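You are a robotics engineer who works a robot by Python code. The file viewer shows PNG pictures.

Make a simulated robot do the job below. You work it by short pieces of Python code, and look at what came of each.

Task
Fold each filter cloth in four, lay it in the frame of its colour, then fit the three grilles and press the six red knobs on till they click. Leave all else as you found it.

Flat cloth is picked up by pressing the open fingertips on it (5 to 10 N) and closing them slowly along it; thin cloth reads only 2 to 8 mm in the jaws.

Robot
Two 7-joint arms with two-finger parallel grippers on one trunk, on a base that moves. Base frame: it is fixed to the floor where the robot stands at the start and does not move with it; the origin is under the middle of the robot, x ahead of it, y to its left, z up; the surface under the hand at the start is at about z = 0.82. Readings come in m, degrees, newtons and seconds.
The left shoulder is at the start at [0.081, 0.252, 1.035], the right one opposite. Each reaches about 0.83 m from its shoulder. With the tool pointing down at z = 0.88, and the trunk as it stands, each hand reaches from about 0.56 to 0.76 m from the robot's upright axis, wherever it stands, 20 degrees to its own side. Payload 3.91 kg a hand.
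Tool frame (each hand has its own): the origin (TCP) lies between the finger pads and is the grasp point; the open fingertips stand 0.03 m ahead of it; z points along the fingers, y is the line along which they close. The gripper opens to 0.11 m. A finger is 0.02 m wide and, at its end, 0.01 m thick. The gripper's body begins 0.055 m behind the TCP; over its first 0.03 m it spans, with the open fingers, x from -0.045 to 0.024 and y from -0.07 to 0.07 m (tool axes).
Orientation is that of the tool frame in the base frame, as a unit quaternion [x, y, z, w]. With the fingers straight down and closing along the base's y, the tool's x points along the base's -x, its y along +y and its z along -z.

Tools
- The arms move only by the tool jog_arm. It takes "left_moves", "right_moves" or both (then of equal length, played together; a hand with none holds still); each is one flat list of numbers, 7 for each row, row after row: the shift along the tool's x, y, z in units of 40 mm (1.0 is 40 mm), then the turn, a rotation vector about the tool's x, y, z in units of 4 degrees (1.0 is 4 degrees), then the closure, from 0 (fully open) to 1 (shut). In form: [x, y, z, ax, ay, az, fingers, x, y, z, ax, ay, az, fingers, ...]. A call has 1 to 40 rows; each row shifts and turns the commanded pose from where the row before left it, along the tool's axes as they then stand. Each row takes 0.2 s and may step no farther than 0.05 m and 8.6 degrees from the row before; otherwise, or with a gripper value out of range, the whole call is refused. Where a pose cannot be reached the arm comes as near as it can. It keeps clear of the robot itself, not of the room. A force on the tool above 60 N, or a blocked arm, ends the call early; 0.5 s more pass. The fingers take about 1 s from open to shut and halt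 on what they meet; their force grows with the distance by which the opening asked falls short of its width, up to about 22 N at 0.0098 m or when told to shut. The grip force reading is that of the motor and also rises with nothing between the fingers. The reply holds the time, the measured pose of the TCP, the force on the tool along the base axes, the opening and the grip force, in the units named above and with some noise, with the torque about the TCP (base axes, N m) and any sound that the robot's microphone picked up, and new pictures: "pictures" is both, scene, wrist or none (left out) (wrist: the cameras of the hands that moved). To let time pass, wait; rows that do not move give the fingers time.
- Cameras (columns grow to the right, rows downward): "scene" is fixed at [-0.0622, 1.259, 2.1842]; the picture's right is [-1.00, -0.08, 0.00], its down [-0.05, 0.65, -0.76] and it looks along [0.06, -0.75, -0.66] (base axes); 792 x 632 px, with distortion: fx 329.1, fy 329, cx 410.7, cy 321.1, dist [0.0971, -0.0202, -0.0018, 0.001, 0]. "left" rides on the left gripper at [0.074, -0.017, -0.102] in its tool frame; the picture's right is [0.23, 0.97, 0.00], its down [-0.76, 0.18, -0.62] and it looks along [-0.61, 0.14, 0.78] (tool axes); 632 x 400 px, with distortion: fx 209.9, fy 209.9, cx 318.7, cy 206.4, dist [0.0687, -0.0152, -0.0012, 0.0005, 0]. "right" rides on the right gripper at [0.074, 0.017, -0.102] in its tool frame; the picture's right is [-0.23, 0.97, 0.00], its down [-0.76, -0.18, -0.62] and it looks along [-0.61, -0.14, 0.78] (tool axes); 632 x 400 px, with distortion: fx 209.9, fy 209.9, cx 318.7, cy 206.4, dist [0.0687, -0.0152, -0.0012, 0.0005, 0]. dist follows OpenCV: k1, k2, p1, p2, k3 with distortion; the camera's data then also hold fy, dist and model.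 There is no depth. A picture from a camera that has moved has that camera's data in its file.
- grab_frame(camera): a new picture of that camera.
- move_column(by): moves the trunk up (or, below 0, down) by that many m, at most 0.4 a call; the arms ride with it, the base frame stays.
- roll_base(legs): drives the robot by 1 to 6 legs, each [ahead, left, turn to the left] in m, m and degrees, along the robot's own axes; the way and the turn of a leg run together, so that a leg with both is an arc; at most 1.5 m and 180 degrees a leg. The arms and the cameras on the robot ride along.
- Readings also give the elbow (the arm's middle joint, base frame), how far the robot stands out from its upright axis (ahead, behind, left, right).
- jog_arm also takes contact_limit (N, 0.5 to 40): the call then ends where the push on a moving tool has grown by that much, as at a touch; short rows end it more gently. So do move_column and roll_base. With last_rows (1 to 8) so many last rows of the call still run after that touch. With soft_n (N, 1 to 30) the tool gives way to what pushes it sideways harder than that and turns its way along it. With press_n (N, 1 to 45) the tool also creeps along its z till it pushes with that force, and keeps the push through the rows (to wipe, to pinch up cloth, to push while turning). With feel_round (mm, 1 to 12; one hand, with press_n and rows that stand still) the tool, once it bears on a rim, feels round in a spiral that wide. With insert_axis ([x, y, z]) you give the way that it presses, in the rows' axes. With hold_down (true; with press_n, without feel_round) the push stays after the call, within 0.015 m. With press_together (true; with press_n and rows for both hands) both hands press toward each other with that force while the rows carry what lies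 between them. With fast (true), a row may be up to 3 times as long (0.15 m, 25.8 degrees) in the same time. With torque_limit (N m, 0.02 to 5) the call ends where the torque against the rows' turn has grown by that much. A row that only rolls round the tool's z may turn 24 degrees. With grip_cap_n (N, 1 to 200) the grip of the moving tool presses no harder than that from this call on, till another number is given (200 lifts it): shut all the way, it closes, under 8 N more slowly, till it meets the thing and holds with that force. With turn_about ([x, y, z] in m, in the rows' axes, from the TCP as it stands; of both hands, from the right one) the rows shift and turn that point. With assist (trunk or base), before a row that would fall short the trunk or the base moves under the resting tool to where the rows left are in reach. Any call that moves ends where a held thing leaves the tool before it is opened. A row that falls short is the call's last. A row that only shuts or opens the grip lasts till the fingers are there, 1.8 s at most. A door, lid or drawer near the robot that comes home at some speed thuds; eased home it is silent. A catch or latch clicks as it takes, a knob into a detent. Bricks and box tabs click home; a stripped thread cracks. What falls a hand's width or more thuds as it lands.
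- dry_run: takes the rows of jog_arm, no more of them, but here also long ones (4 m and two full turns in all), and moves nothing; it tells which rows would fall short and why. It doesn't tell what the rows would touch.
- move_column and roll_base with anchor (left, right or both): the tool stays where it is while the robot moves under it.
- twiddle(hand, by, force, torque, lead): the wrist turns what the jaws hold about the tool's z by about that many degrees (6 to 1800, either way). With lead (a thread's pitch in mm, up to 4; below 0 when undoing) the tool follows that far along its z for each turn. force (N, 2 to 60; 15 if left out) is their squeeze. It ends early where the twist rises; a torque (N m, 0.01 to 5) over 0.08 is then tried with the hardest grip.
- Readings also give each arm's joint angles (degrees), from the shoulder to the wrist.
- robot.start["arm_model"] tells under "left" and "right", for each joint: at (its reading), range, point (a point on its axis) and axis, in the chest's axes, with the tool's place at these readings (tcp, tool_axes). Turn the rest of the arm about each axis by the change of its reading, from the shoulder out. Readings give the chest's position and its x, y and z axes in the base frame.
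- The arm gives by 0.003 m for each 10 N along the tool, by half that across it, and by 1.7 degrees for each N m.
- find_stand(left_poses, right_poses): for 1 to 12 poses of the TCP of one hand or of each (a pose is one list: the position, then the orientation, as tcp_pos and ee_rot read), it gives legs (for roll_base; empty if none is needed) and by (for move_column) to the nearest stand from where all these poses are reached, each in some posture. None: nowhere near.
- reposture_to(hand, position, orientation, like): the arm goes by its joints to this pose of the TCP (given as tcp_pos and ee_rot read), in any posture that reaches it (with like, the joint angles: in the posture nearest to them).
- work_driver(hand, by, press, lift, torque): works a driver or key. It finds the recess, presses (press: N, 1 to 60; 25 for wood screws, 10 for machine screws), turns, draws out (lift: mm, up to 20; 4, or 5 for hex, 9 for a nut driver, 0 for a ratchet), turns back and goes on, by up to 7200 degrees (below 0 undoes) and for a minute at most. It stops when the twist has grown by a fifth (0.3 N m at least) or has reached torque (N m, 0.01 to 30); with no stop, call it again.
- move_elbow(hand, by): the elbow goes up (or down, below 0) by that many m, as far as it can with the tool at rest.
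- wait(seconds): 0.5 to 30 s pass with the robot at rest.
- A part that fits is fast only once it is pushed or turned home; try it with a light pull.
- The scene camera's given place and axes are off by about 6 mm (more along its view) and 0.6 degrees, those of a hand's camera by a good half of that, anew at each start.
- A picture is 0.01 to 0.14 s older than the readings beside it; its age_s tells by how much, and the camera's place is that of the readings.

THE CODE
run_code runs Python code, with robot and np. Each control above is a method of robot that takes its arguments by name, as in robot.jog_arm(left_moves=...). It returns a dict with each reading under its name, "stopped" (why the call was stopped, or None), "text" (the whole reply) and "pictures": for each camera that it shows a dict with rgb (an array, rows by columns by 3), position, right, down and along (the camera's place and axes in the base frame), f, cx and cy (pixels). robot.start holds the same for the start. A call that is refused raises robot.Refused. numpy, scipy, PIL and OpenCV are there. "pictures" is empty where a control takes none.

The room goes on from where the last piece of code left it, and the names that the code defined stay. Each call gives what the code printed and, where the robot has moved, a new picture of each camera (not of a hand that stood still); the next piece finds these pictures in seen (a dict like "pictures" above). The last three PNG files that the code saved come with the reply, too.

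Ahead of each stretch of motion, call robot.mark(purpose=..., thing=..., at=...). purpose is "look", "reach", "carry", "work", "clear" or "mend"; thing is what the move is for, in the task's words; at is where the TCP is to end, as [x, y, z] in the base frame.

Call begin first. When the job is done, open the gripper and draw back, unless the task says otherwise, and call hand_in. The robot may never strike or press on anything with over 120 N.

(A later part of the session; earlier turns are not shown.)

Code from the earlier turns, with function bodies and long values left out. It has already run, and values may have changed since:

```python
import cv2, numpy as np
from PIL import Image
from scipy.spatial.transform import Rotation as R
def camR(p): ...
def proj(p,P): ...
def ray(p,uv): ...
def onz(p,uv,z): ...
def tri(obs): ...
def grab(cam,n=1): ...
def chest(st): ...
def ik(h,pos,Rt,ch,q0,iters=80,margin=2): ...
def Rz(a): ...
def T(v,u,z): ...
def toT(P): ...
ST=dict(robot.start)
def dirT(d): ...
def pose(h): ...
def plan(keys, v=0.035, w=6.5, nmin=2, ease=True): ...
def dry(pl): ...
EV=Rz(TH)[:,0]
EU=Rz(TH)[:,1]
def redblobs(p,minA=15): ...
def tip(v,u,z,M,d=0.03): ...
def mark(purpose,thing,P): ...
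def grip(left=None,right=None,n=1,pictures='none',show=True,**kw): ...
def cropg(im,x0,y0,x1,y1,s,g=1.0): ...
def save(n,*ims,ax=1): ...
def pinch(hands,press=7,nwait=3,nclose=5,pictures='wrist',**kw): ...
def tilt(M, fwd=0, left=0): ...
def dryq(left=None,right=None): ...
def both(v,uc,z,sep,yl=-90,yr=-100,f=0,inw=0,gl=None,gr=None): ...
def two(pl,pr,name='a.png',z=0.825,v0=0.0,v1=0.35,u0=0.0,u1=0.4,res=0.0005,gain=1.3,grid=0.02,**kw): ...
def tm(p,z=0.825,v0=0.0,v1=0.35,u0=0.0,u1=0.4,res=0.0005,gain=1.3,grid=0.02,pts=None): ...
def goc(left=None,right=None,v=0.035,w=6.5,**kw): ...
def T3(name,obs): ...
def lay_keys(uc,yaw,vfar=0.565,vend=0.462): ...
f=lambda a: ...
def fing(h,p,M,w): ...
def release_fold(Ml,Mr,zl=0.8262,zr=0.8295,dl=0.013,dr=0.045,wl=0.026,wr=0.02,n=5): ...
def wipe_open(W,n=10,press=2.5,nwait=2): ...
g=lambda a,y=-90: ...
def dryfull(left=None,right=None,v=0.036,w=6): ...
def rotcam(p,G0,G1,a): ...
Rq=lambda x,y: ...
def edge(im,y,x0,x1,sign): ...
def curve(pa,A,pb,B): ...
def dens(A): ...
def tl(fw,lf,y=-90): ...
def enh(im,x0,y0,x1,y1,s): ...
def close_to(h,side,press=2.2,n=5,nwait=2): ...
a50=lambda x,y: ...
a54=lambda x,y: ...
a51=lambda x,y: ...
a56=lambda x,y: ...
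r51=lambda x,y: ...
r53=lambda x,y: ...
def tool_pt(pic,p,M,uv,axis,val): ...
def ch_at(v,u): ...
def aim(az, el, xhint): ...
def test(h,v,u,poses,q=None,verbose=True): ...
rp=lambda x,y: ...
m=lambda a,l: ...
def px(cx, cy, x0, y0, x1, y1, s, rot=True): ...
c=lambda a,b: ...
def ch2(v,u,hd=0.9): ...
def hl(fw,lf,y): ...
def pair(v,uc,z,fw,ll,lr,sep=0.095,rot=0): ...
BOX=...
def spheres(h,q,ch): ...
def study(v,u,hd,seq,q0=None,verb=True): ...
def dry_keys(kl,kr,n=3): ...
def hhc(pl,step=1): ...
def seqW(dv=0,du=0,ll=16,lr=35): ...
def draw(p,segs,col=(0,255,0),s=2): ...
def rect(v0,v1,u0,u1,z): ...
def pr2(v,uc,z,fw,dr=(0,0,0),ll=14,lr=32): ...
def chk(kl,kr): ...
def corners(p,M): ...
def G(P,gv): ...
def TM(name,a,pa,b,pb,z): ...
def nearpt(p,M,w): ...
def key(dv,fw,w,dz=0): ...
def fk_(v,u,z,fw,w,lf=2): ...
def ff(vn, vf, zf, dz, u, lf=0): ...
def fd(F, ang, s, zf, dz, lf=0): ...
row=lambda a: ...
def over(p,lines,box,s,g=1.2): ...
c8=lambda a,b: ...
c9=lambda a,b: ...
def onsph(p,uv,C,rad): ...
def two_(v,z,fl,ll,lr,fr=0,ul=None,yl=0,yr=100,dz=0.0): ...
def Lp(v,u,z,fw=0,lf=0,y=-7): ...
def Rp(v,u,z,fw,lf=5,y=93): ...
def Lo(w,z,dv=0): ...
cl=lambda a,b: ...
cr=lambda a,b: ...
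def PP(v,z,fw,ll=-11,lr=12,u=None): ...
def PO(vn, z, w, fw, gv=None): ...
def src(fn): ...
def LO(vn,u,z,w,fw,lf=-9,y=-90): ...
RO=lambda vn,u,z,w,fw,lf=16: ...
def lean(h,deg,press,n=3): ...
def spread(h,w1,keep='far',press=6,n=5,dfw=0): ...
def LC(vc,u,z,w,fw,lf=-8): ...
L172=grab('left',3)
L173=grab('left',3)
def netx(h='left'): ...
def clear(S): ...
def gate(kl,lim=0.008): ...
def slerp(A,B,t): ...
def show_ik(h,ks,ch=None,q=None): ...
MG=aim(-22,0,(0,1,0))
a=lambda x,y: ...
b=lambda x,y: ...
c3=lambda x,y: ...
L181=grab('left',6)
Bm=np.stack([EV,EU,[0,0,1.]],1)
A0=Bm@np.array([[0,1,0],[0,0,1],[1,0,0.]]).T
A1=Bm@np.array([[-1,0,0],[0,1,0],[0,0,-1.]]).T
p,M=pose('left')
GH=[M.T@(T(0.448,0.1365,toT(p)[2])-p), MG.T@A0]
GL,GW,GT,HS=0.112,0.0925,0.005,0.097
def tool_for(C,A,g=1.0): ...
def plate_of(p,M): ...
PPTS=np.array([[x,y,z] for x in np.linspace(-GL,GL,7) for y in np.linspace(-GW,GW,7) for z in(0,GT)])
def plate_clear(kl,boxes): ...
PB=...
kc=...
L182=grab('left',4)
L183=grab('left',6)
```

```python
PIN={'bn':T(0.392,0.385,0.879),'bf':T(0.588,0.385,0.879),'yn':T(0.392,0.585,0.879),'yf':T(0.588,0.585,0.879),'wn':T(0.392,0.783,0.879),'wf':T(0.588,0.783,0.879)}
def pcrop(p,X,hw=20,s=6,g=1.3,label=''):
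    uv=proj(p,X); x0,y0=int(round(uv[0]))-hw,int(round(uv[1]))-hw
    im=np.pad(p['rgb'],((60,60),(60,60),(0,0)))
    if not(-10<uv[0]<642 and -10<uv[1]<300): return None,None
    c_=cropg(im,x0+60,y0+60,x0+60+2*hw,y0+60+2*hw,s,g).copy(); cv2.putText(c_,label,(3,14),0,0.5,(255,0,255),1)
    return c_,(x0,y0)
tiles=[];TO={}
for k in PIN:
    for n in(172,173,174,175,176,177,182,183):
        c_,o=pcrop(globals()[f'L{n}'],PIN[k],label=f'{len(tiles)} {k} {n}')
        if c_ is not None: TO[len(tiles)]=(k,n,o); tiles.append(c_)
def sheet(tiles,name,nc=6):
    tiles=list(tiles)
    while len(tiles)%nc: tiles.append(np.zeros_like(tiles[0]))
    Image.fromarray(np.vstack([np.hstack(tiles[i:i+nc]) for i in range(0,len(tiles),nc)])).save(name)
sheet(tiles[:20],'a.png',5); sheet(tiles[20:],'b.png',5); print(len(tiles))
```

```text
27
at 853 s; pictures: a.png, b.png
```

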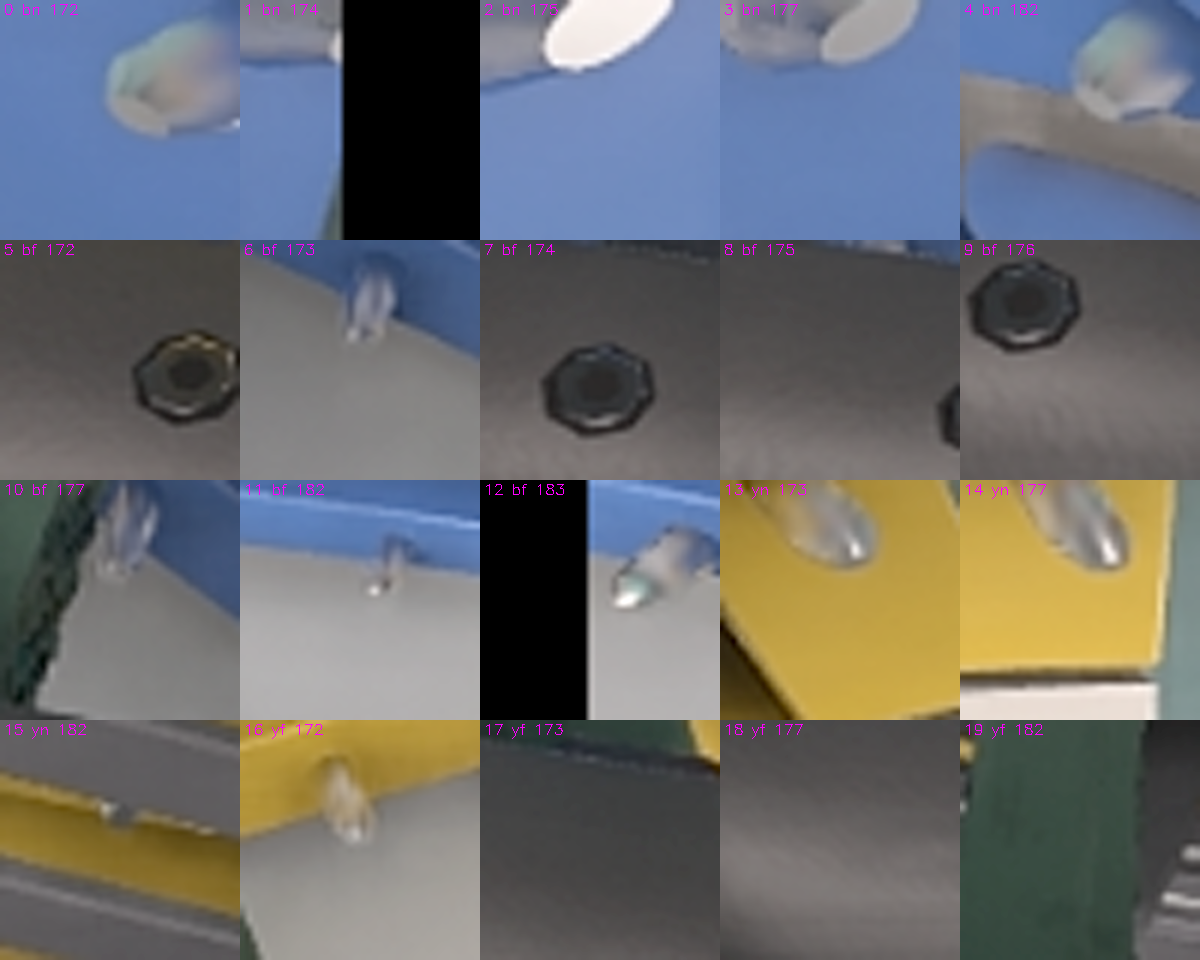

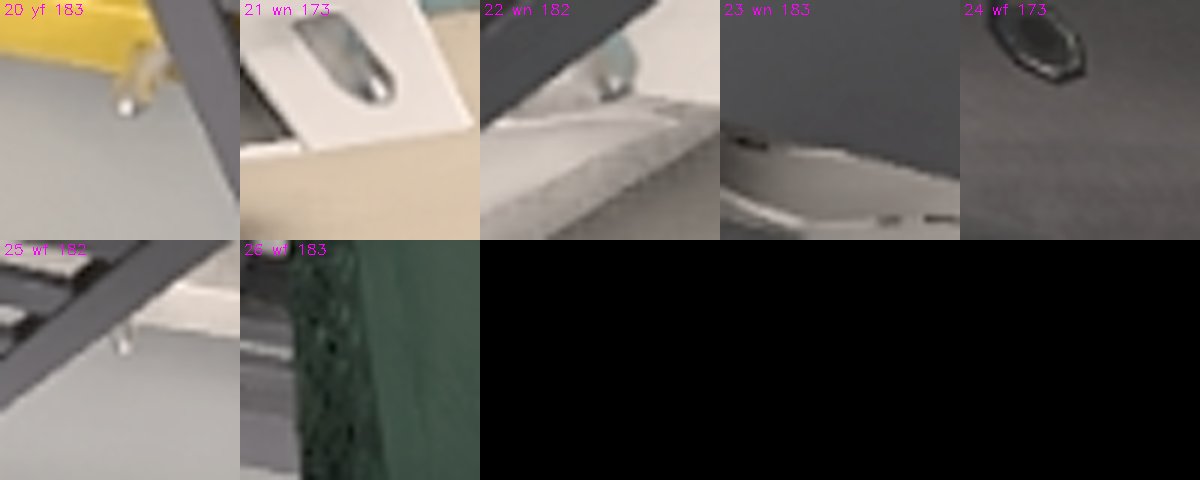

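```python
clk={0:(135,115),2:(128,22),3:(150,25),4:(137,100),6:(115,98),10:(112,90),11:(137,110),12:(147,120),13:(137,75),14:(150,78),16:(115,115),20:(127,107),21:(138,95),22:(132,92),25:(125,107)}
OBS=[]
for i,(x,y) in clk.items():
    k,n,o=TO[i]; OBS.append((k,n,np.array([o[0]+(x+0.5)/6-0.5,o[1]+(y+0.5)/6-0.5])))
for k in PIN:
    ob=[(globals()[f'L{n}'],uv) for kk,n,uv in OBS if kk==k]
    if len(ob)>1:
        X,e=tri(ob); print(k,toT(X),np.round(e,1).tolist())
    print('   on z=.878',[toT(onz(p_,uv,0.878)[0]).round(4)[:2].tolist() for p_,uv in ob])
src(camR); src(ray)
```

```text
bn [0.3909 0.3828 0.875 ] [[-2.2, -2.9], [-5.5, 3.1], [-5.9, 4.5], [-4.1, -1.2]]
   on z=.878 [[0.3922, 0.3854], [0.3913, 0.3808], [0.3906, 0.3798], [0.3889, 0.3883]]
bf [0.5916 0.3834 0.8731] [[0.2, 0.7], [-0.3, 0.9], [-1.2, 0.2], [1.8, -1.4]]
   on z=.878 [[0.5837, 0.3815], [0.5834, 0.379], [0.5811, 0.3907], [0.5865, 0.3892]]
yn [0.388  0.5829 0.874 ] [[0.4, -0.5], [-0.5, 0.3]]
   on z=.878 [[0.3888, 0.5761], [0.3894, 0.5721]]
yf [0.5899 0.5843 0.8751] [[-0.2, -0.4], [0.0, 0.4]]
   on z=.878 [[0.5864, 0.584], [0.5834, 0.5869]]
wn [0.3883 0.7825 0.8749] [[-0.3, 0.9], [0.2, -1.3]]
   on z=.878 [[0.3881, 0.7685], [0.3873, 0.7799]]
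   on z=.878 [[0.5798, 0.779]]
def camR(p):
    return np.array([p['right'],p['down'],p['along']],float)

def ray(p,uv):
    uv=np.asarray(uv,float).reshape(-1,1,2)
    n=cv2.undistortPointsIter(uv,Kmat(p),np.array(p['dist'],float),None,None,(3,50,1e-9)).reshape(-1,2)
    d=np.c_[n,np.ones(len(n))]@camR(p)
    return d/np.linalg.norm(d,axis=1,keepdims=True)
at 853 s; pictures: none, as the robot has not moved
```

```python
from scipy.optimize import least_squares
from scipy.ndimage import map_coordinates, gaussian_filter
def edge_pts(p,P0,P1,n=30,hw=4,sign=0,mask=None):
    # image points of the strongest edge near the projected 3D segment
    im=gaussian_filter(p['rgb'].astype(float),(0.6,0.6,0)); out=[]
    for t in np.linspace(0,1,n):
        X=P0+(P1-P0)*t; uv=proj(p,X); d=proj(p,X+(P1-P0)*1e-3)-uv
        if not(3<uv[0]<629 and 3<uv[1]<397): continue
        if mask is not None and mask(uv): continue
        d/=np.linalg.norm(d); nn=np.array([-d[1],d[0]]); s=np.arange(-hw-1,hw+1.01,0.25)
        pr=np.mean([np.stack([map_coordinates(im[...,c_],[uv[1]+s*nn[1]+o*d[1],uv[0]+s*nn[0]+o*d[0]],order=1,mode='nearest') for c_ in range(3)],1) for o in(-1,0,1)],0)
        g_=np.gradient(pr,axis=0); m=np.linalg.norm(g_,axis=1) if sign==0 else sign*g_.sum(1)/1.7
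        i=4+np.argmax(m[4:-4])
        if m[i]<1.2: continue
        den=m[i-1]-2*m[i]+m[i+1]; off=0 if den>=0 else np.clip(0.5*(m[i-1]-m[i+1])/den,-1,1)
        out.append(uv+nn*(s[i]+0.25*off))
    return np.array(out).reshape(-1,2)
def handmask(uv): return uv[1]>218+(uv[0]-145)*0.155-4 or (268<uv[0]<385 and uv[1]>150)
def tool_of_pic(p):
    # told tool pose for a left picture
    Rc=np.array([[0.23,0.97,0.0],[-0.76,0.18,-0.62],[-0.61,0.14,0.78]]); 
    M=camR(p).T@CAMR; return p['position']-M@CAMP,M
pl_,Ml_=pose('left'); CAMR=camR(L183)@Ml_; CAMP=Ml_.T@(L183['position']-pl_); print(CAMR.round(3),CAMP)
def draw(p,segs,pts=(),s=2,box=(0,0,632,300),g=1.4):
    im=cropg(p['rgb'],*box,s,g).copy(); o=np.array(box[:2])
    for P0,P1 in segs:
        uv=proj(p,np.array([P0+(P1-P0)*t for t in np.linspace(0,1,30)])); uv=uv[uv[:,0]>-900]
        cv2.polylines(im,[(((uv-o+0.5)*s-0.5)*16).astype(np.int32)],False,(0,255,0),1,cv2.LINE_AA,4)
    for uv in pts: cv2.circle(im,tuple((((uv-o+0.5)*s-0.5)*16).astype(int)),24,(255,0,0),-1,cv2.LINE_AA,4)
    return im
def psegs(C,A,L=None,W=None):
    L=L or GL; W=W or GW; f_=lambda x,y:C+A@[x,y,0]
    return [(f_(L,W),f_(-L,W)),(f_(L,-W),f_(-L,-W)),(f_(L,-W),f_(L,W)),(f_(-L,-W),f_(-L,W))]
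C,A=plate_of(pl_,Ml_)
save('a.png',draw(L183,psegs(C,A),[proj(L183,C+A@[HS,0,0])]))
```

```text
[[ 0.228  0.974  0.002]
 [-0.76   0.179 -0.624]
 [-0.608  0.141  0.781]] [ 0.0744 -0.0168 -0.1006]
at 853 s; pictures: a.png
```

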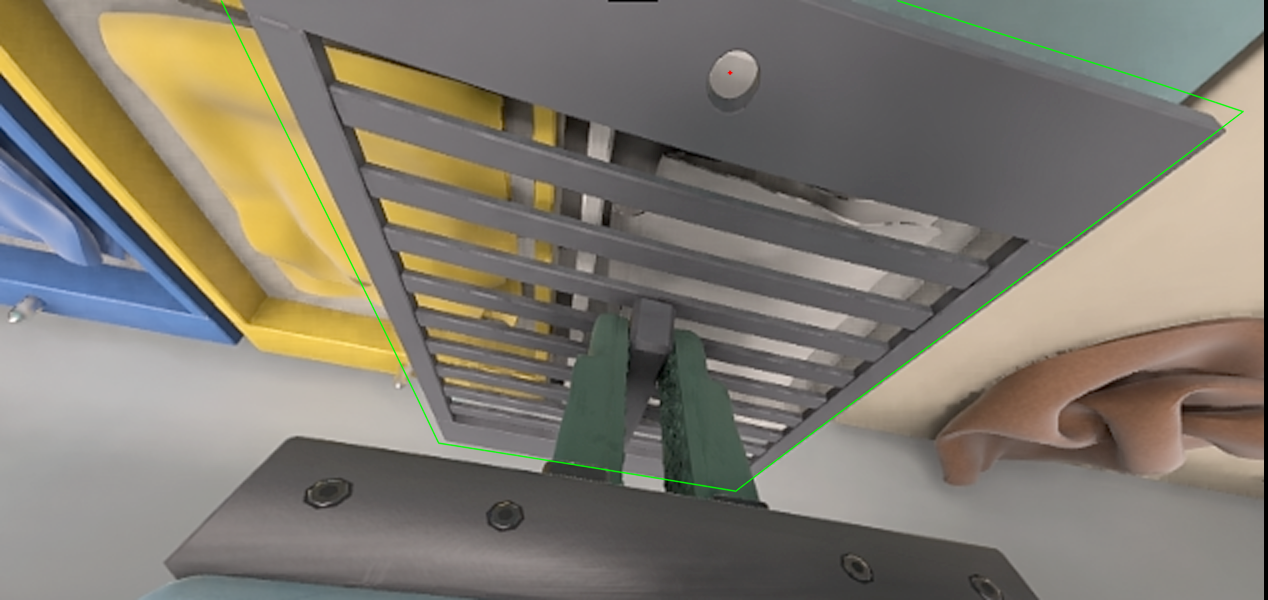

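```python
def line_res(p,P0,P1,uv):
    n=np.cross(P0-p['position'],P1-p['position']); n/=np.linalg.norm(n); return ray(p,uv)@n*210
def fit_plate(p,pts0,hole,L=None,free=False,its=(5,3,2),show='a.png'):
    pt,Mt=tool_of_pic(p); C0,A0_=plate_of(pt,Mt)
    def mk(x): return C0+x[:3],A0_@R.from_rotvec(x[3:6]).as_matrix(),(GL+x[6] if free else GL),(HS+x[7] if free else HS)
    def res(x,E):
        C,A,L,H=mk(x); r=[(proj(p,C+A@[H,0,0])-hole)*2]
        for (sa,sb),uv in pts0: r.append((proj(p,C+A@[sa*L,sb*GW,0])-uv)*(1 if E is None else 0.5))
        if E is not None:
            for sg,e in zip(psegs(C,A,L),E):
                if len(e): r.append(line_res(p,*sg,e))
        r.append(x[:3]/0.01); r.append(x[3:6]/(0.03)); r.append(x[6:]/0.005); return np.concatenate(r)
    x=least_squares(res,np.zeros(8),args=(None,)).x
    for hw in its:
        C,A,L,H=mk(x); E=[edge_pts(p,*sg,n=n,hw=hw if i!=2 else 2,mask=handmask) for i,(sg,n) in enumerate(zip(psegs(C,A,L),(70,70,0,40)))]
        x=least_squares(res,x,args=(E,),loss='soft_l1',f_scale=0.3).x
    C,A,L,H=mk(x); print('rms',[round(float(np.std(line_res(p,*sg,e))),2) for sg,e in zip(psegs(C,A,L),E) if len(e)],'L',round(L,4),'H',round(H,4),'rot',np.degrees(x[3:6]).round(2),'shift',dirT(x[:3]).round(4),'hole res',(proj(p,C+A@[H,0,0])-hole).round(1))
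    if show: save(show,draw(p,psegs(C,A,L),list(np.vstack(E))+[proj(p,C+A@[H,0,0])]))
    return [Mt.T@(C-pt),Mt.T@A],L,H
save('b.png',cropg(L183['rgb'],345,18,390,63,12,1.5),cropg(L183['rgb'],580,40,625,85,12,1.5),cropg(L183['rgb'],200,195,245,240,12,1.5))
G1,L_,H_=fit_plate(L183,[((1,1),np.array([612.,65.5])),((-1,-1),np.array([222.,219.7]))],np.array([366.7,39.8]),free=True)
```

```text
rms [0.07, 0.2, 0.17] L 0.1126 H 0.0994 rot [-0.83  0.35  0.02] shift [ 0.0039  0.0015 -0.0021] hole res [0. 0.]
at 853 s; pictures: b.png, a.png
```

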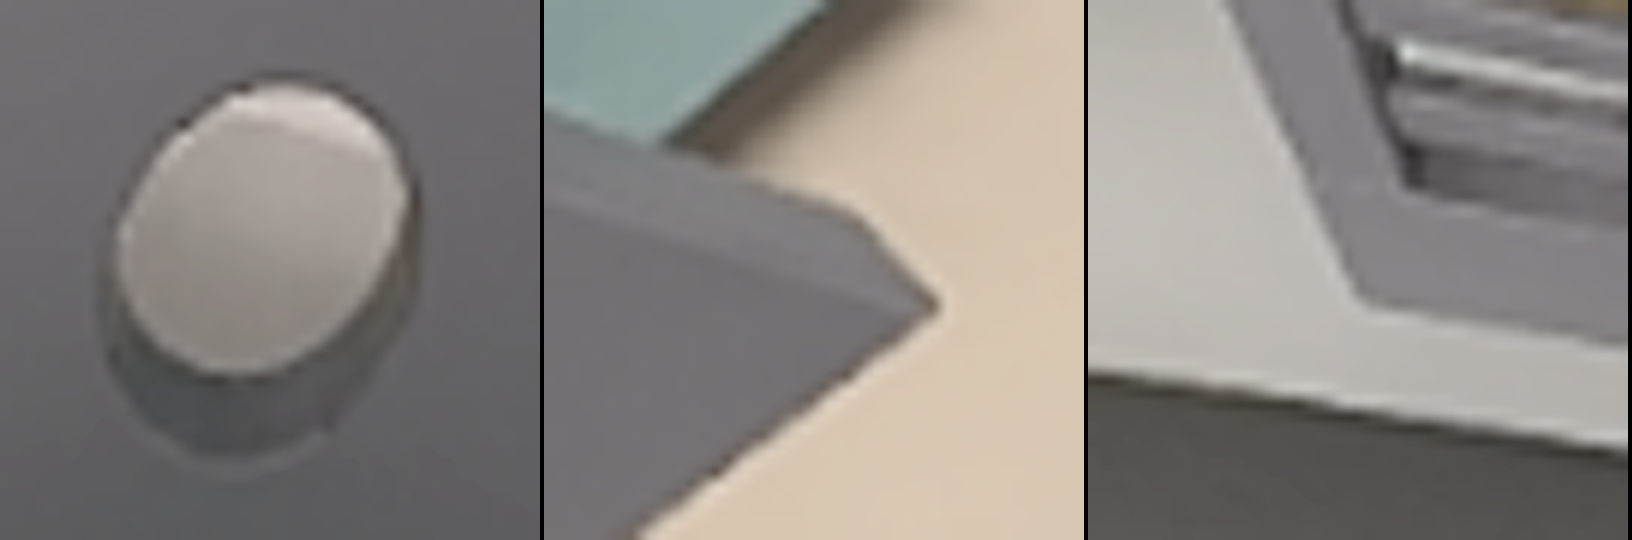

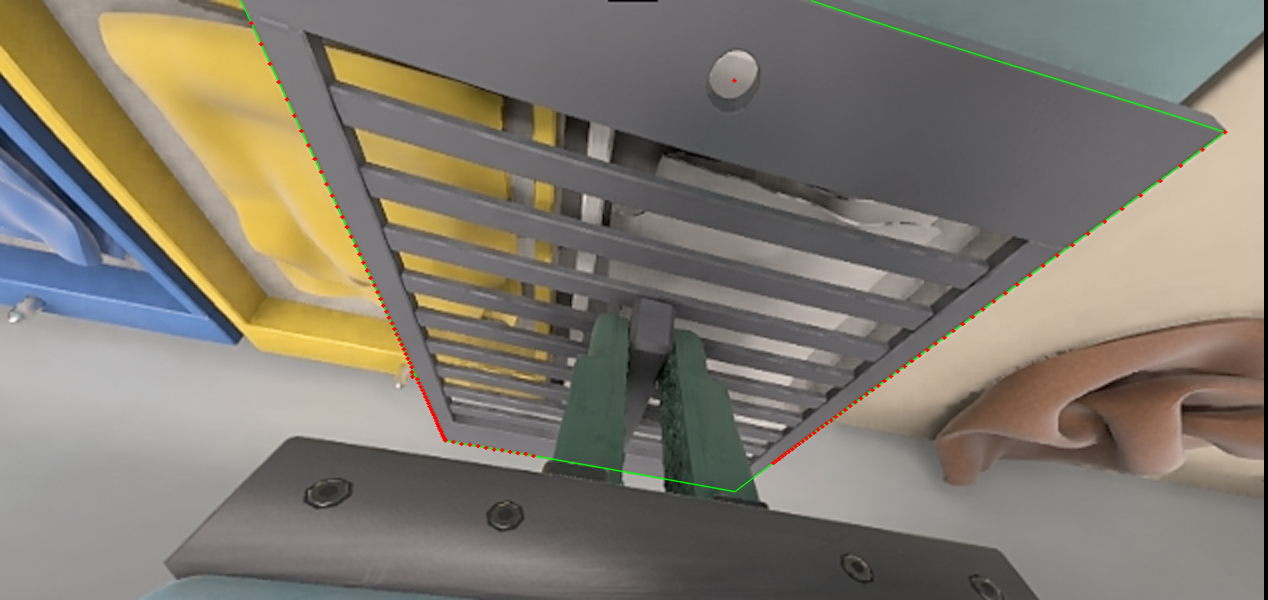

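```python
def fsegs(v,u,yaw,z,Lo=0.1135,Wo=0.0925,Li=0.085,Wi=0.085):
    Q=Rz(yaw); c_=T(v,u,z); f_=lambda x,y:c_+Q@(EV*x+EU*y)
    return [(f_(-Lo,Wo),f_(Lo,Wo)),(f_(-Lo,-Wo),f_(Lo,-Wo)),(f_(-Lo,-Wo),f_(-Lo,Wo)),(f_(Lo,-Wo),f_(Lo,Wo)),(f_(-Li,Wi),f_(Li,Wi)),(f_(-Li,-Wi),f_(Li,-Wi)),(f_(-Li,-Wi),f_(-Li,Wi)),(f_(Li,-Wi),f_(Li,Wi))]
FR={'b':[0.4905,0.383,0],'y':[0.489,0.5835,0],'w':[0.489,0.783,0]}
al=lambda z=0.859: sum([fsegs(*FR[k],z) for k in FR],[])
save('a.png',draw(L182,al()),draw(L183,al()),ax=0); save('b.png',draw(L172,al()),draw(L173,al()),ax=0)
```

```text
at 853 s; pictures: a.png, b.png
```

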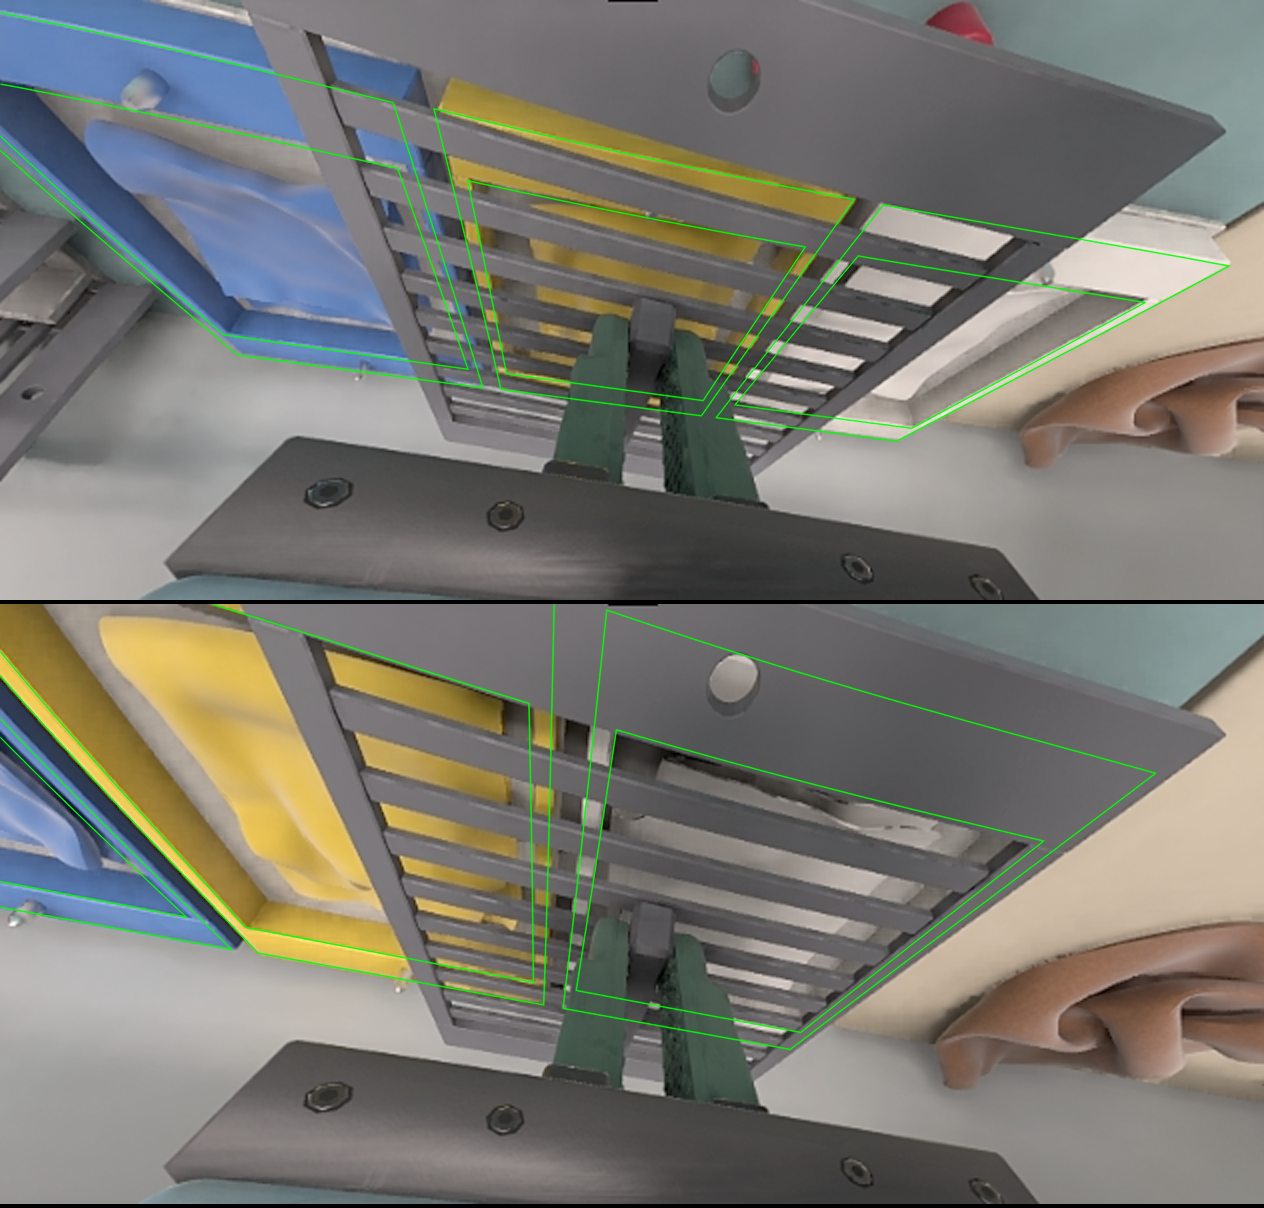

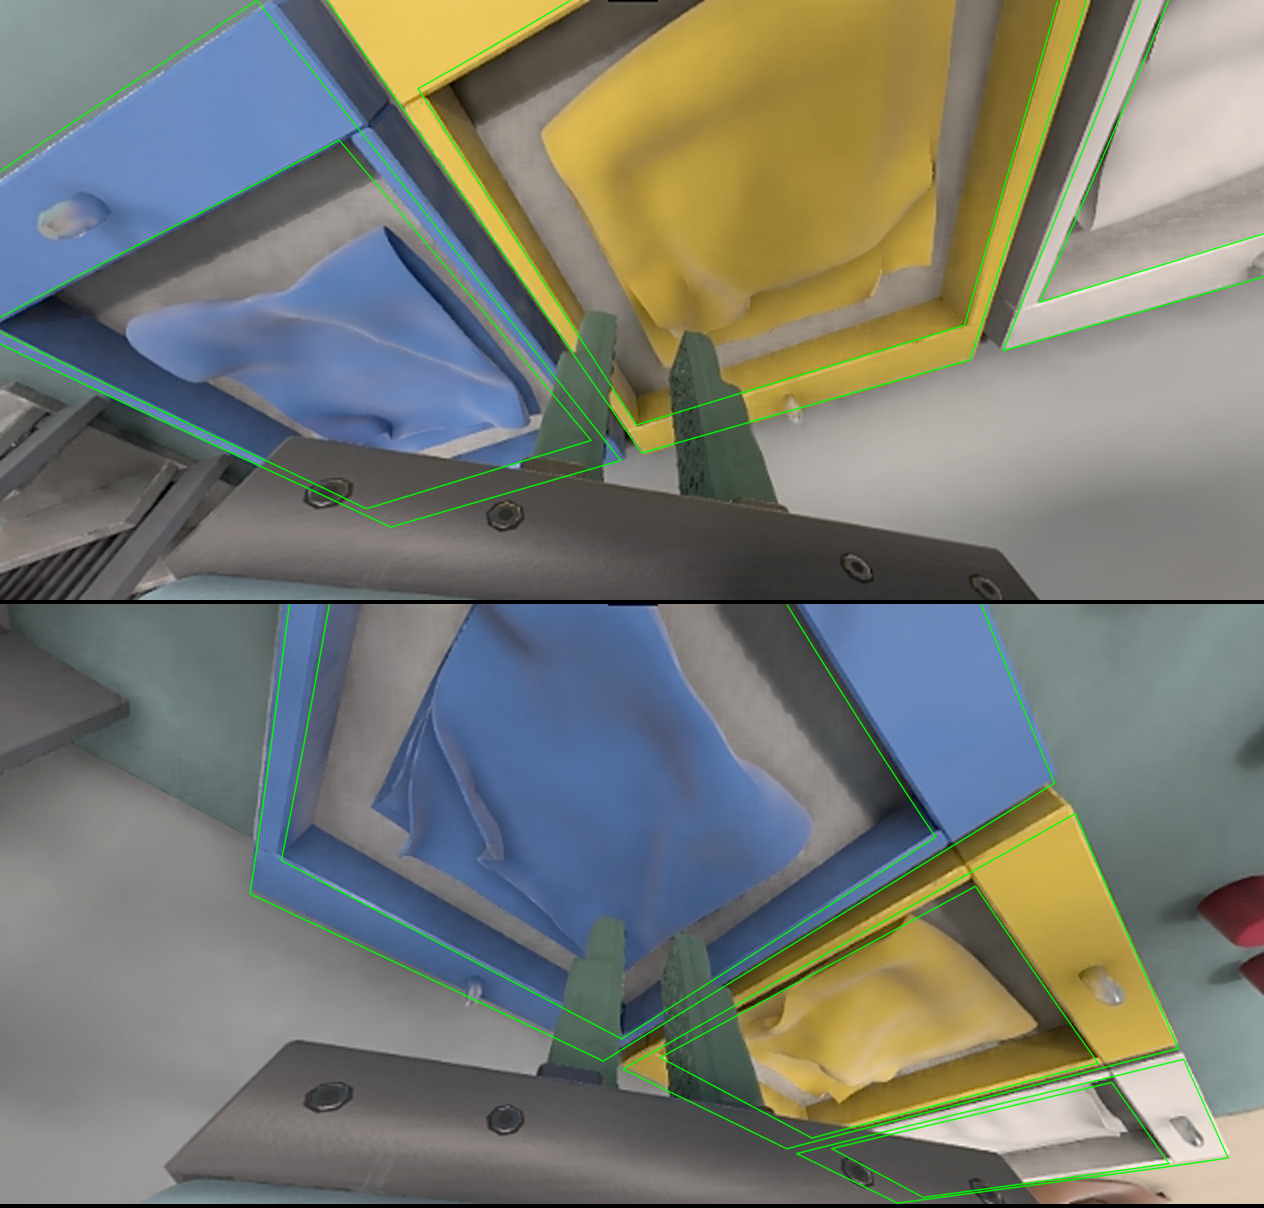

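```python
CK=[(172,'b','i',-1,1,353,136),(172,'b','o',1,1,622,459),(172,'y','i',-1,-1,424,97),(172,'y','i',1,-1,637,425),(172,'y','o',1,-1,641,453),(172,'y','i',1,1,966,325),(172,'y','o',1,1,974,358),(172,'w','o',1,-1,1001,349),(172,'w','i',1,-1,1038,303),
(173,'b','o',1,-1,252,283),(173,'b','i',1,-1,283,249),(173,'b','o',-1,1,1055,172),(173,'b','i',-1,1,940,225),(173,'y','o',-1,-1,1071,204),(173,'y','i',-1,-1,970,276),(173,'y','o',-1,1,1175,440),(173,'y','i',-1,1,1099,455),(173,'w','o',-1,-1,1184,450),(173,'w','o',-1,1,1228,550),(173,'w','i',-1,-1,1112,475),(173,'w','i',-1,1,1170,555),
(182,'b','o',1,-1,242,353),(182,'b','i',1,-1,229,332),(182,'y','o',-1,-1,439,109),(182,'y','o',-1,1,855,197),(182,'w','o',-1,1,1229,262),(182,'w','i',-1,1,1146,298),(182,'w','i',1,1,914,426),(182,'w','o',1,1,902,438),
(183,'y','o',1,-1,258,348),(183,'y','i',1,-1,248,322),(183,'b','o',1,1,236,343)]
NS=[172,173,174,175,176,177,182,183]
def adj(p,m,d=np.zeros(6)):
    q=dict(p); Rc=camR(p); pos=p['position']+Rc.T@m[:3]+d[:3]; Rn=R.from_rotvec(d[3:]).as_matrix()@Rc.T@R.from_rotvec(m[3:]).as_matrix()
    q['position']=pos; q['right'],q['down'],q['along']=Rn.T; return q
F0=np.array([0.4895,0.383,0.5835,0.783,0,0.859,0.1135,0.0925,0.085,0.085,0.016,0.099])
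def fpt(F,k,x,y,dz=0): 
    Q=Rz(F[4]); return T(F[0],F[2],F[5]+dz)+Q@(EV*x+EU*(y+F[1+'byw'.index(k)]-F[2]))
def fs(F,k):
    Lo,Wo,Li,Wi=F[6:10]; f_=lambda x,y:fpt(F,k,x,y)
    return [(f_(-Lo,Wo),f_(Lo,Wo)),(f_(-Lo,-Wo),f_(Lo,-Wo)),(f_(-Lo,-Wo),f_(-Lo,Wo)),(f_(Lo,-Wo),f_(Lo,Wo)),(f_(-Li,Wi),f_(Li,Wi)),(f_(-Li,-Wi),f_(Li,-Wi)),(f_(-Li,-Wi),f_(-Li,Wi)),(f_(Li,-Wi),f_(Li,Wi))]
def unpack(x): return F0+x[:12],x[12:18],{n:adj(globals()[f'L{n}'],x[12:18],x[18+6*i:24+6*i]) for i,n in enumerate(NS)}
def bres(x,E=None):
    F,m,Pp=unpack(x); r=[]
    for n,k,io,sx,sy,cx,cy in CK:
        L,W=F[6:8] if io=='o' else F[8:10]; r.append((proj(Pp[n],fpt(F,k,sx*L,sy*W))-((np.array([cx,cy])+0.5)/2-0.5))/0.8)
    for k,n,uv in OBS: r.append((proj(Pp[n],fpt(F,k[0],F[11]*(1 if k[1]=='f' else -1),0,F[10]))-uv)/0.8)
    if E:
        for (n,k,j),e in E.items(): r.append(line_res(Pp[n],*fs(F,k)[j],e)/1.0)
    r.append(m/np.r_[[0.0025]*3,[0.005]*3]); r.append(x[18:]/np.tile(np.r_[[0.0008]*3,[0.0025]*3],len(NS))); return np.concatenate(r)
xb=least_squares(bres,np.zeros(18+6*len(NS)),loss='soft_l1',x_scale=0.002).x
def platemask(p):
    pt,Mt=tool_of_pic(p); C=pt+Mt@G1[0]; A=Mt@G1[1]; poly=np.vstack([proj(p,np.array([P0+(P1-P0)*t for t in np.linspace(0,1,20)])) for P0,P1 in psegs(C,A,0.116,0.096)]); poly=poly[poly[:,0]>-900]
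    hull=cv2.convexHull(poly.astype(np.float32)); return lambda uv: handmask(uv) or cv2.pointPolygonTest(hull,(float(uv[0]),float(uv[1])),True)>-3
wide=lambda uv: uv[1]>218+(uv[0]-145)*0.155-4 or (205<uv[0]<430 and uv[1]>145)
for hw in(3,2):
    F,m,Pp=unpack(xb); E={}
    for n in NS:
        mk=platemask(globals()[f'L{n}']) if n>=182 else wide
        for k in 'byw':
            for j,sg in enumerate(fs(F,k)):
                e=edge_pts(Pp[n],*sg,n=12,hw=hw,mask=mk)
                if len(e)>=3: E[(n,k,j)]=e
    xb=least_squares(bres,xb,args=(E,),loss='cauchy',f_scale=0.7,x_scale=0.002).x
F,m,Pp=unpack(xb); FF=F.copy(); MC=m.copy()
print(F.round(4)); print('mount',m[:3].round(4),np.degrees(m[3:]).round(2))
for i,n in enumerate(NS): print(n,dirT(xb[18+6*i:21+6*i]).round(4),np.degrees(dirT(xb[21+6*i:24+6*i])).round(2))
r=bres(xb,E); print(np.median(abs(r)),len(r))
al=lambda: sum([fs(FF,k) for k in 'byw'],[])
save('a.png',draw(Pp[175],al()),draw(Pp[183],al()),ax=0)
```

```text
[0.4929 0.3823 0.5818 0.7813 0.0377 0.8568 0.1131 0.0938 0.0855 0.0857 0.0179 0.0993]
mount [-0.0022  0.0012  0.0026] [ 0.01 -0.16  0.23]
172 [ 0.0001 -0.0001 -0.0001] [0.09 0.01 0.14]
173 [ 0.0001  0.     -0.    ] [ 0.01 -0.09  0.03]
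174 [ 0.      0.0002 -0.    ] [ 0.01  0.01 -0.06]
175 [-0.     -0.0001 -0.0002] [ 0.01  0.01 -0.01]
176 [-0.0003  0.0003  0.0002] [-0.01 -0.01 -0.03]
177 [ 0.0004 -0.0004  0.0003] [ 0.   -0.16 -0.02]
182 [-0.0002 -0.0001  0.0002] [-0.15 -0.03 -0.01]
183 [-0.0001  0.0001 -0.0002] [0.08 0.06 0.  ]
0.20188843335176038 743
at 853 s; pictures: a.png
```

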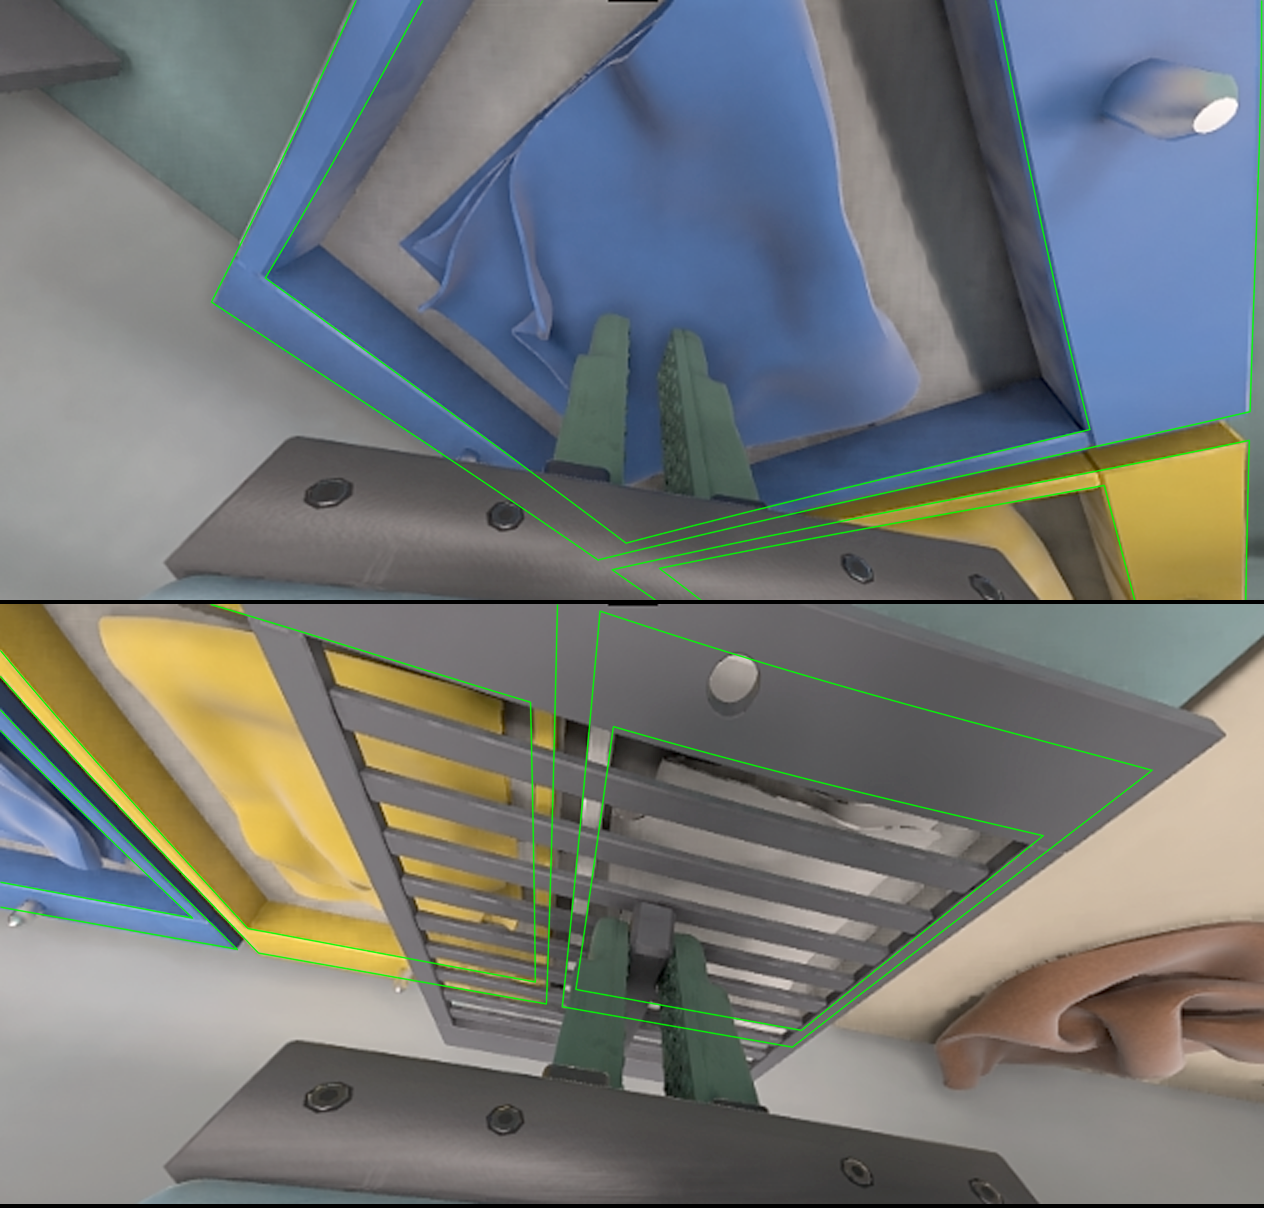

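```python
GL,GW,HS,GT=0.1128,0.0928,0.0993,0.005
def fit_plate(p0,pts0,hole,free=False,its=(5,3,2),show='a.png'):
    pt,Mt=tool_of_pic(p0); p=adj(p0,MC); C0,A0_=plate_of(pt,Mt)
    def mk(x): return C0+x[:3],A0_@R.from_rotvec(x[3:6]).as_matrix(),GL+x[6],GW+x[7],GT+x[8]
    def sg(x):
        C,A,L,W,t=mk(x); s=psegs(C,A,L,W); s[2]=(s[2][0]+A[:,2]*t,s[2][1]+A[:,2]*t); return s
    def res(x,E):
        C,A,L,W,t=mk(x); r=[(proj(p,C+A@[HS,0,0])-hole)*2]
        for (sa,sb,sc),uv in pts0: r.append((proj(p,C+A@[sa*L,sb*W,sc*t])-uv)*1.0)
        if E is not None:
            for s,e in zip(sg(x),E):
                if len(e): r.append(line_res(p,*s,e))
        r.append(x[:3]/0.01); r.append(x[3:6]/(0.05)); r.append(x[6:]/(0.003 if free else 0.00005)); return np.concatenate(r)
    x=least_squares(res,np.zeros(9),args=(None,),x_scale=0.002).x
    for hw in its:
        E=[edge_pts(p,*s,n=n,hw=hw,mask=handmask) for s,n in zip(sg(x),(70,70,50,40))]
        x=least_squares(res,x,args=(E,),loss='cauchy',f_scale=0.4,x_scale=0.002).x
    C,A,L,W,t=mk(x); print('med',[round(float(np.median(abs(line_res(p,*s,e)))),2) for s,e in zip(sg(x),E) if len(e)],'L,W,t',np.round([L,W,t],4),'rot',np.degrees(x[3:6]).round(2),'shift',dirT(x[:3]).round(4),'hole res',(proj(p,C+A@[HS,0,0])-hole).round(1))
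    if show: save(show,draw(p,sg(x),list(np.vstack(E))+[proj(p,C+A@[HS,0,0])]))
    return [Mt.T@(C-pt),Mt.T@A],(L,W,t)
cb=lambda x,y,x0,y0: np.array([x0+(x+0.5)/12-0.5,y0+(y+0.5)/12-0.5])
pts0=[((1,1,0),cb(942-544,305,580,40)),((1,1,1),cb(855-544,212,580,40)),((-1,-1,0),cb(1362-1088,303,200,195))]
G1,dm=fit_plate(L183,pts0,cb(260,274,345,18),free=True); print(G1[0],G1[1].round(4))
G1b,dm2=fit_plate(L182,pts0,cb(260,274,345,18),free=True,show=None); print(G1b[0])
```

```text
med [0.03, 0.04, 0.04, 0.1] L,W,t [0.1129 0.0925 0.0054] rot [-0.99  0.37  0.25] shift [ 0.0073 -0.0005 -0.0021] hole res [0. 0.]
[-0.0188 -0.0003  0.0455] [[ 0.9249 -0.0105  0.3805]
 [ 0.0043  1.0001  0.0174]
 [-0.3807 -0.0144  0.9246]]
med [0.04, 0.06, 0.02, 0.11] L,W,t [0.113  0.0925 0.0055] rot [-1.06  0.36  0.27] shift [ 0.0074 -0.0007 -0.0018] hole res [0. 0.]
[-0.0188 -0.0004  0.0455]
at 853 s; pictures: a.png
```

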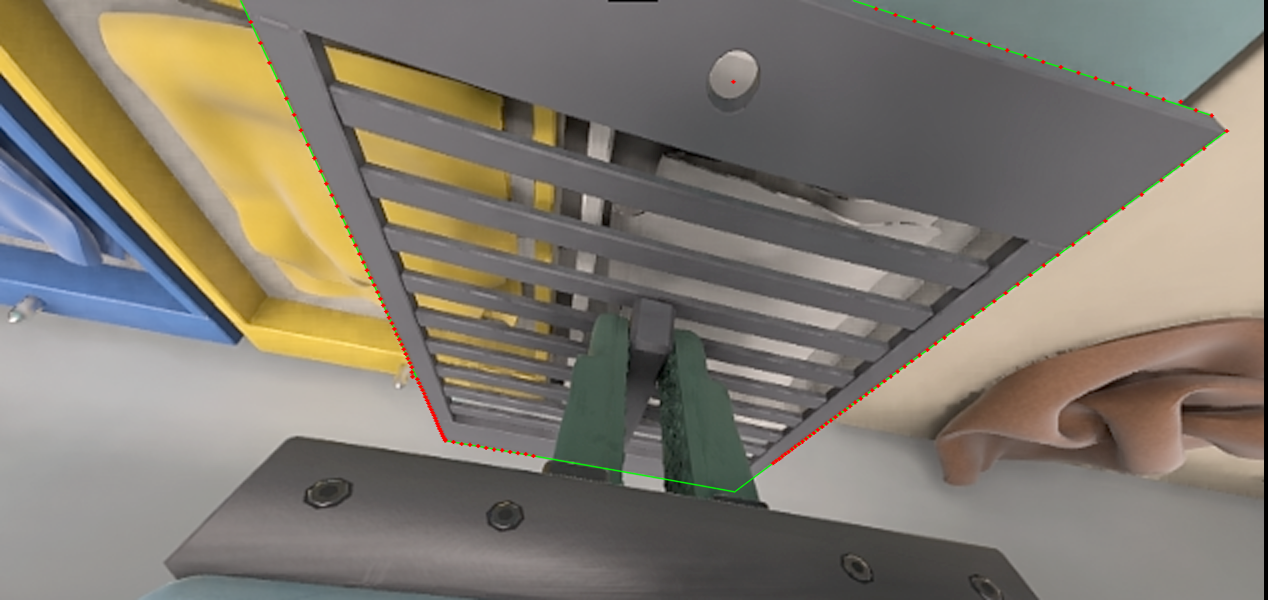

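```python
GL,GW,GT=0.1129,0.0925,0.0054
GH0=[GH[0].copy(),GH[1].copy()]
GH=[G1[0],R.from_matrix(G1[1]).as_matrix()]
AF=Rz(FF[4])@A1; ZT=FF[5]; ZP=FF[5]+FF[10]
def fc(k): return toT(fpt(FF,k,0,0))[:2]
v_,u_=fc('w')
kc=[tool_for((v_-0.003,u_-0.006,ZP+GT+0.018),AF),tool_for((v_,u_,ZP+GT+0.004),AF)]
gate(kc); mark('carry','grille',kc[-1][0])
goc(left=kc,v=[0.025,0.008],pictures='none')
L184=grab('left',6)
def holeview(p0,k,name='a.png'):
    p=adj(p0,MC); pt,Mt=tool_of_pic(p0); C,A=plate_of(pt,Mt); H=C+A@[HS,0,0]; uv=proj(p,H); x0,y0=int(uv[0])-25,max(0,int(uv[1])-28)
    im=cropg(p['rgb'],x0,y0,x0+50,y0+50,14,1.3); o=im.copy()
    def circ(Cc,r,col):
        q_=proj(p,np.array([Cc+r*(np.cos(t)*EV+np.sin(t)*EU) for t in np.linspace(0,2*np.pi,40)])); cv2.polylines(o,[(((q_-[x0,y0]+0.5)*14-0.5)).astype(np.int32)],False,col,1,cv2.LINE_AA)
    circ(H,0.005,(0,255,0)); circ(H+A[:,2]*GT,0.005,(0,255,0)); circ(fpt(FF,k,-FF[11],0,FF[10]),0.002,(255,0,0))
    save(name,im,o); print('near hole',toT(H),'far hole',toT(C-A@[HS,0,0]),'pin',toT(fpt(FF,k,-FF[11],0,FF[10]))); return p,(x0,y0)
pa,o_=holeview(L184,'w'); save('b.png',draw(pa,al()))
```

```text
clear (0.032, 'shelf:0') 0.555
t 854.5 stopped: None
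  left vuz [0.4584 0.7815 0.9187] zdir [ 0.38 -0.02 -0.93] F [0.0, 0.1, -2.1] open 0.0136 gf 20.9 q [126  65 -82  75  86 -78  10]
  right vuz [0.2362 0.013  0.9792] zdir [ 0.21  0.   -0.98] F [0.5, 0.1, 0.2] open 0.0541 gf 0.0 q [127  61 -64 135 -80 106  71]
  | left joints allow a turn about the tool's z of: [180.0, -160.0]
near hole [0.3937 0.7807 0.8841] far hole [0.5923 0.7813 0.8832] pin [0.3935 0.7812 0.8747]
at 855 s; pictures: scene, left, a.png, b.png
```

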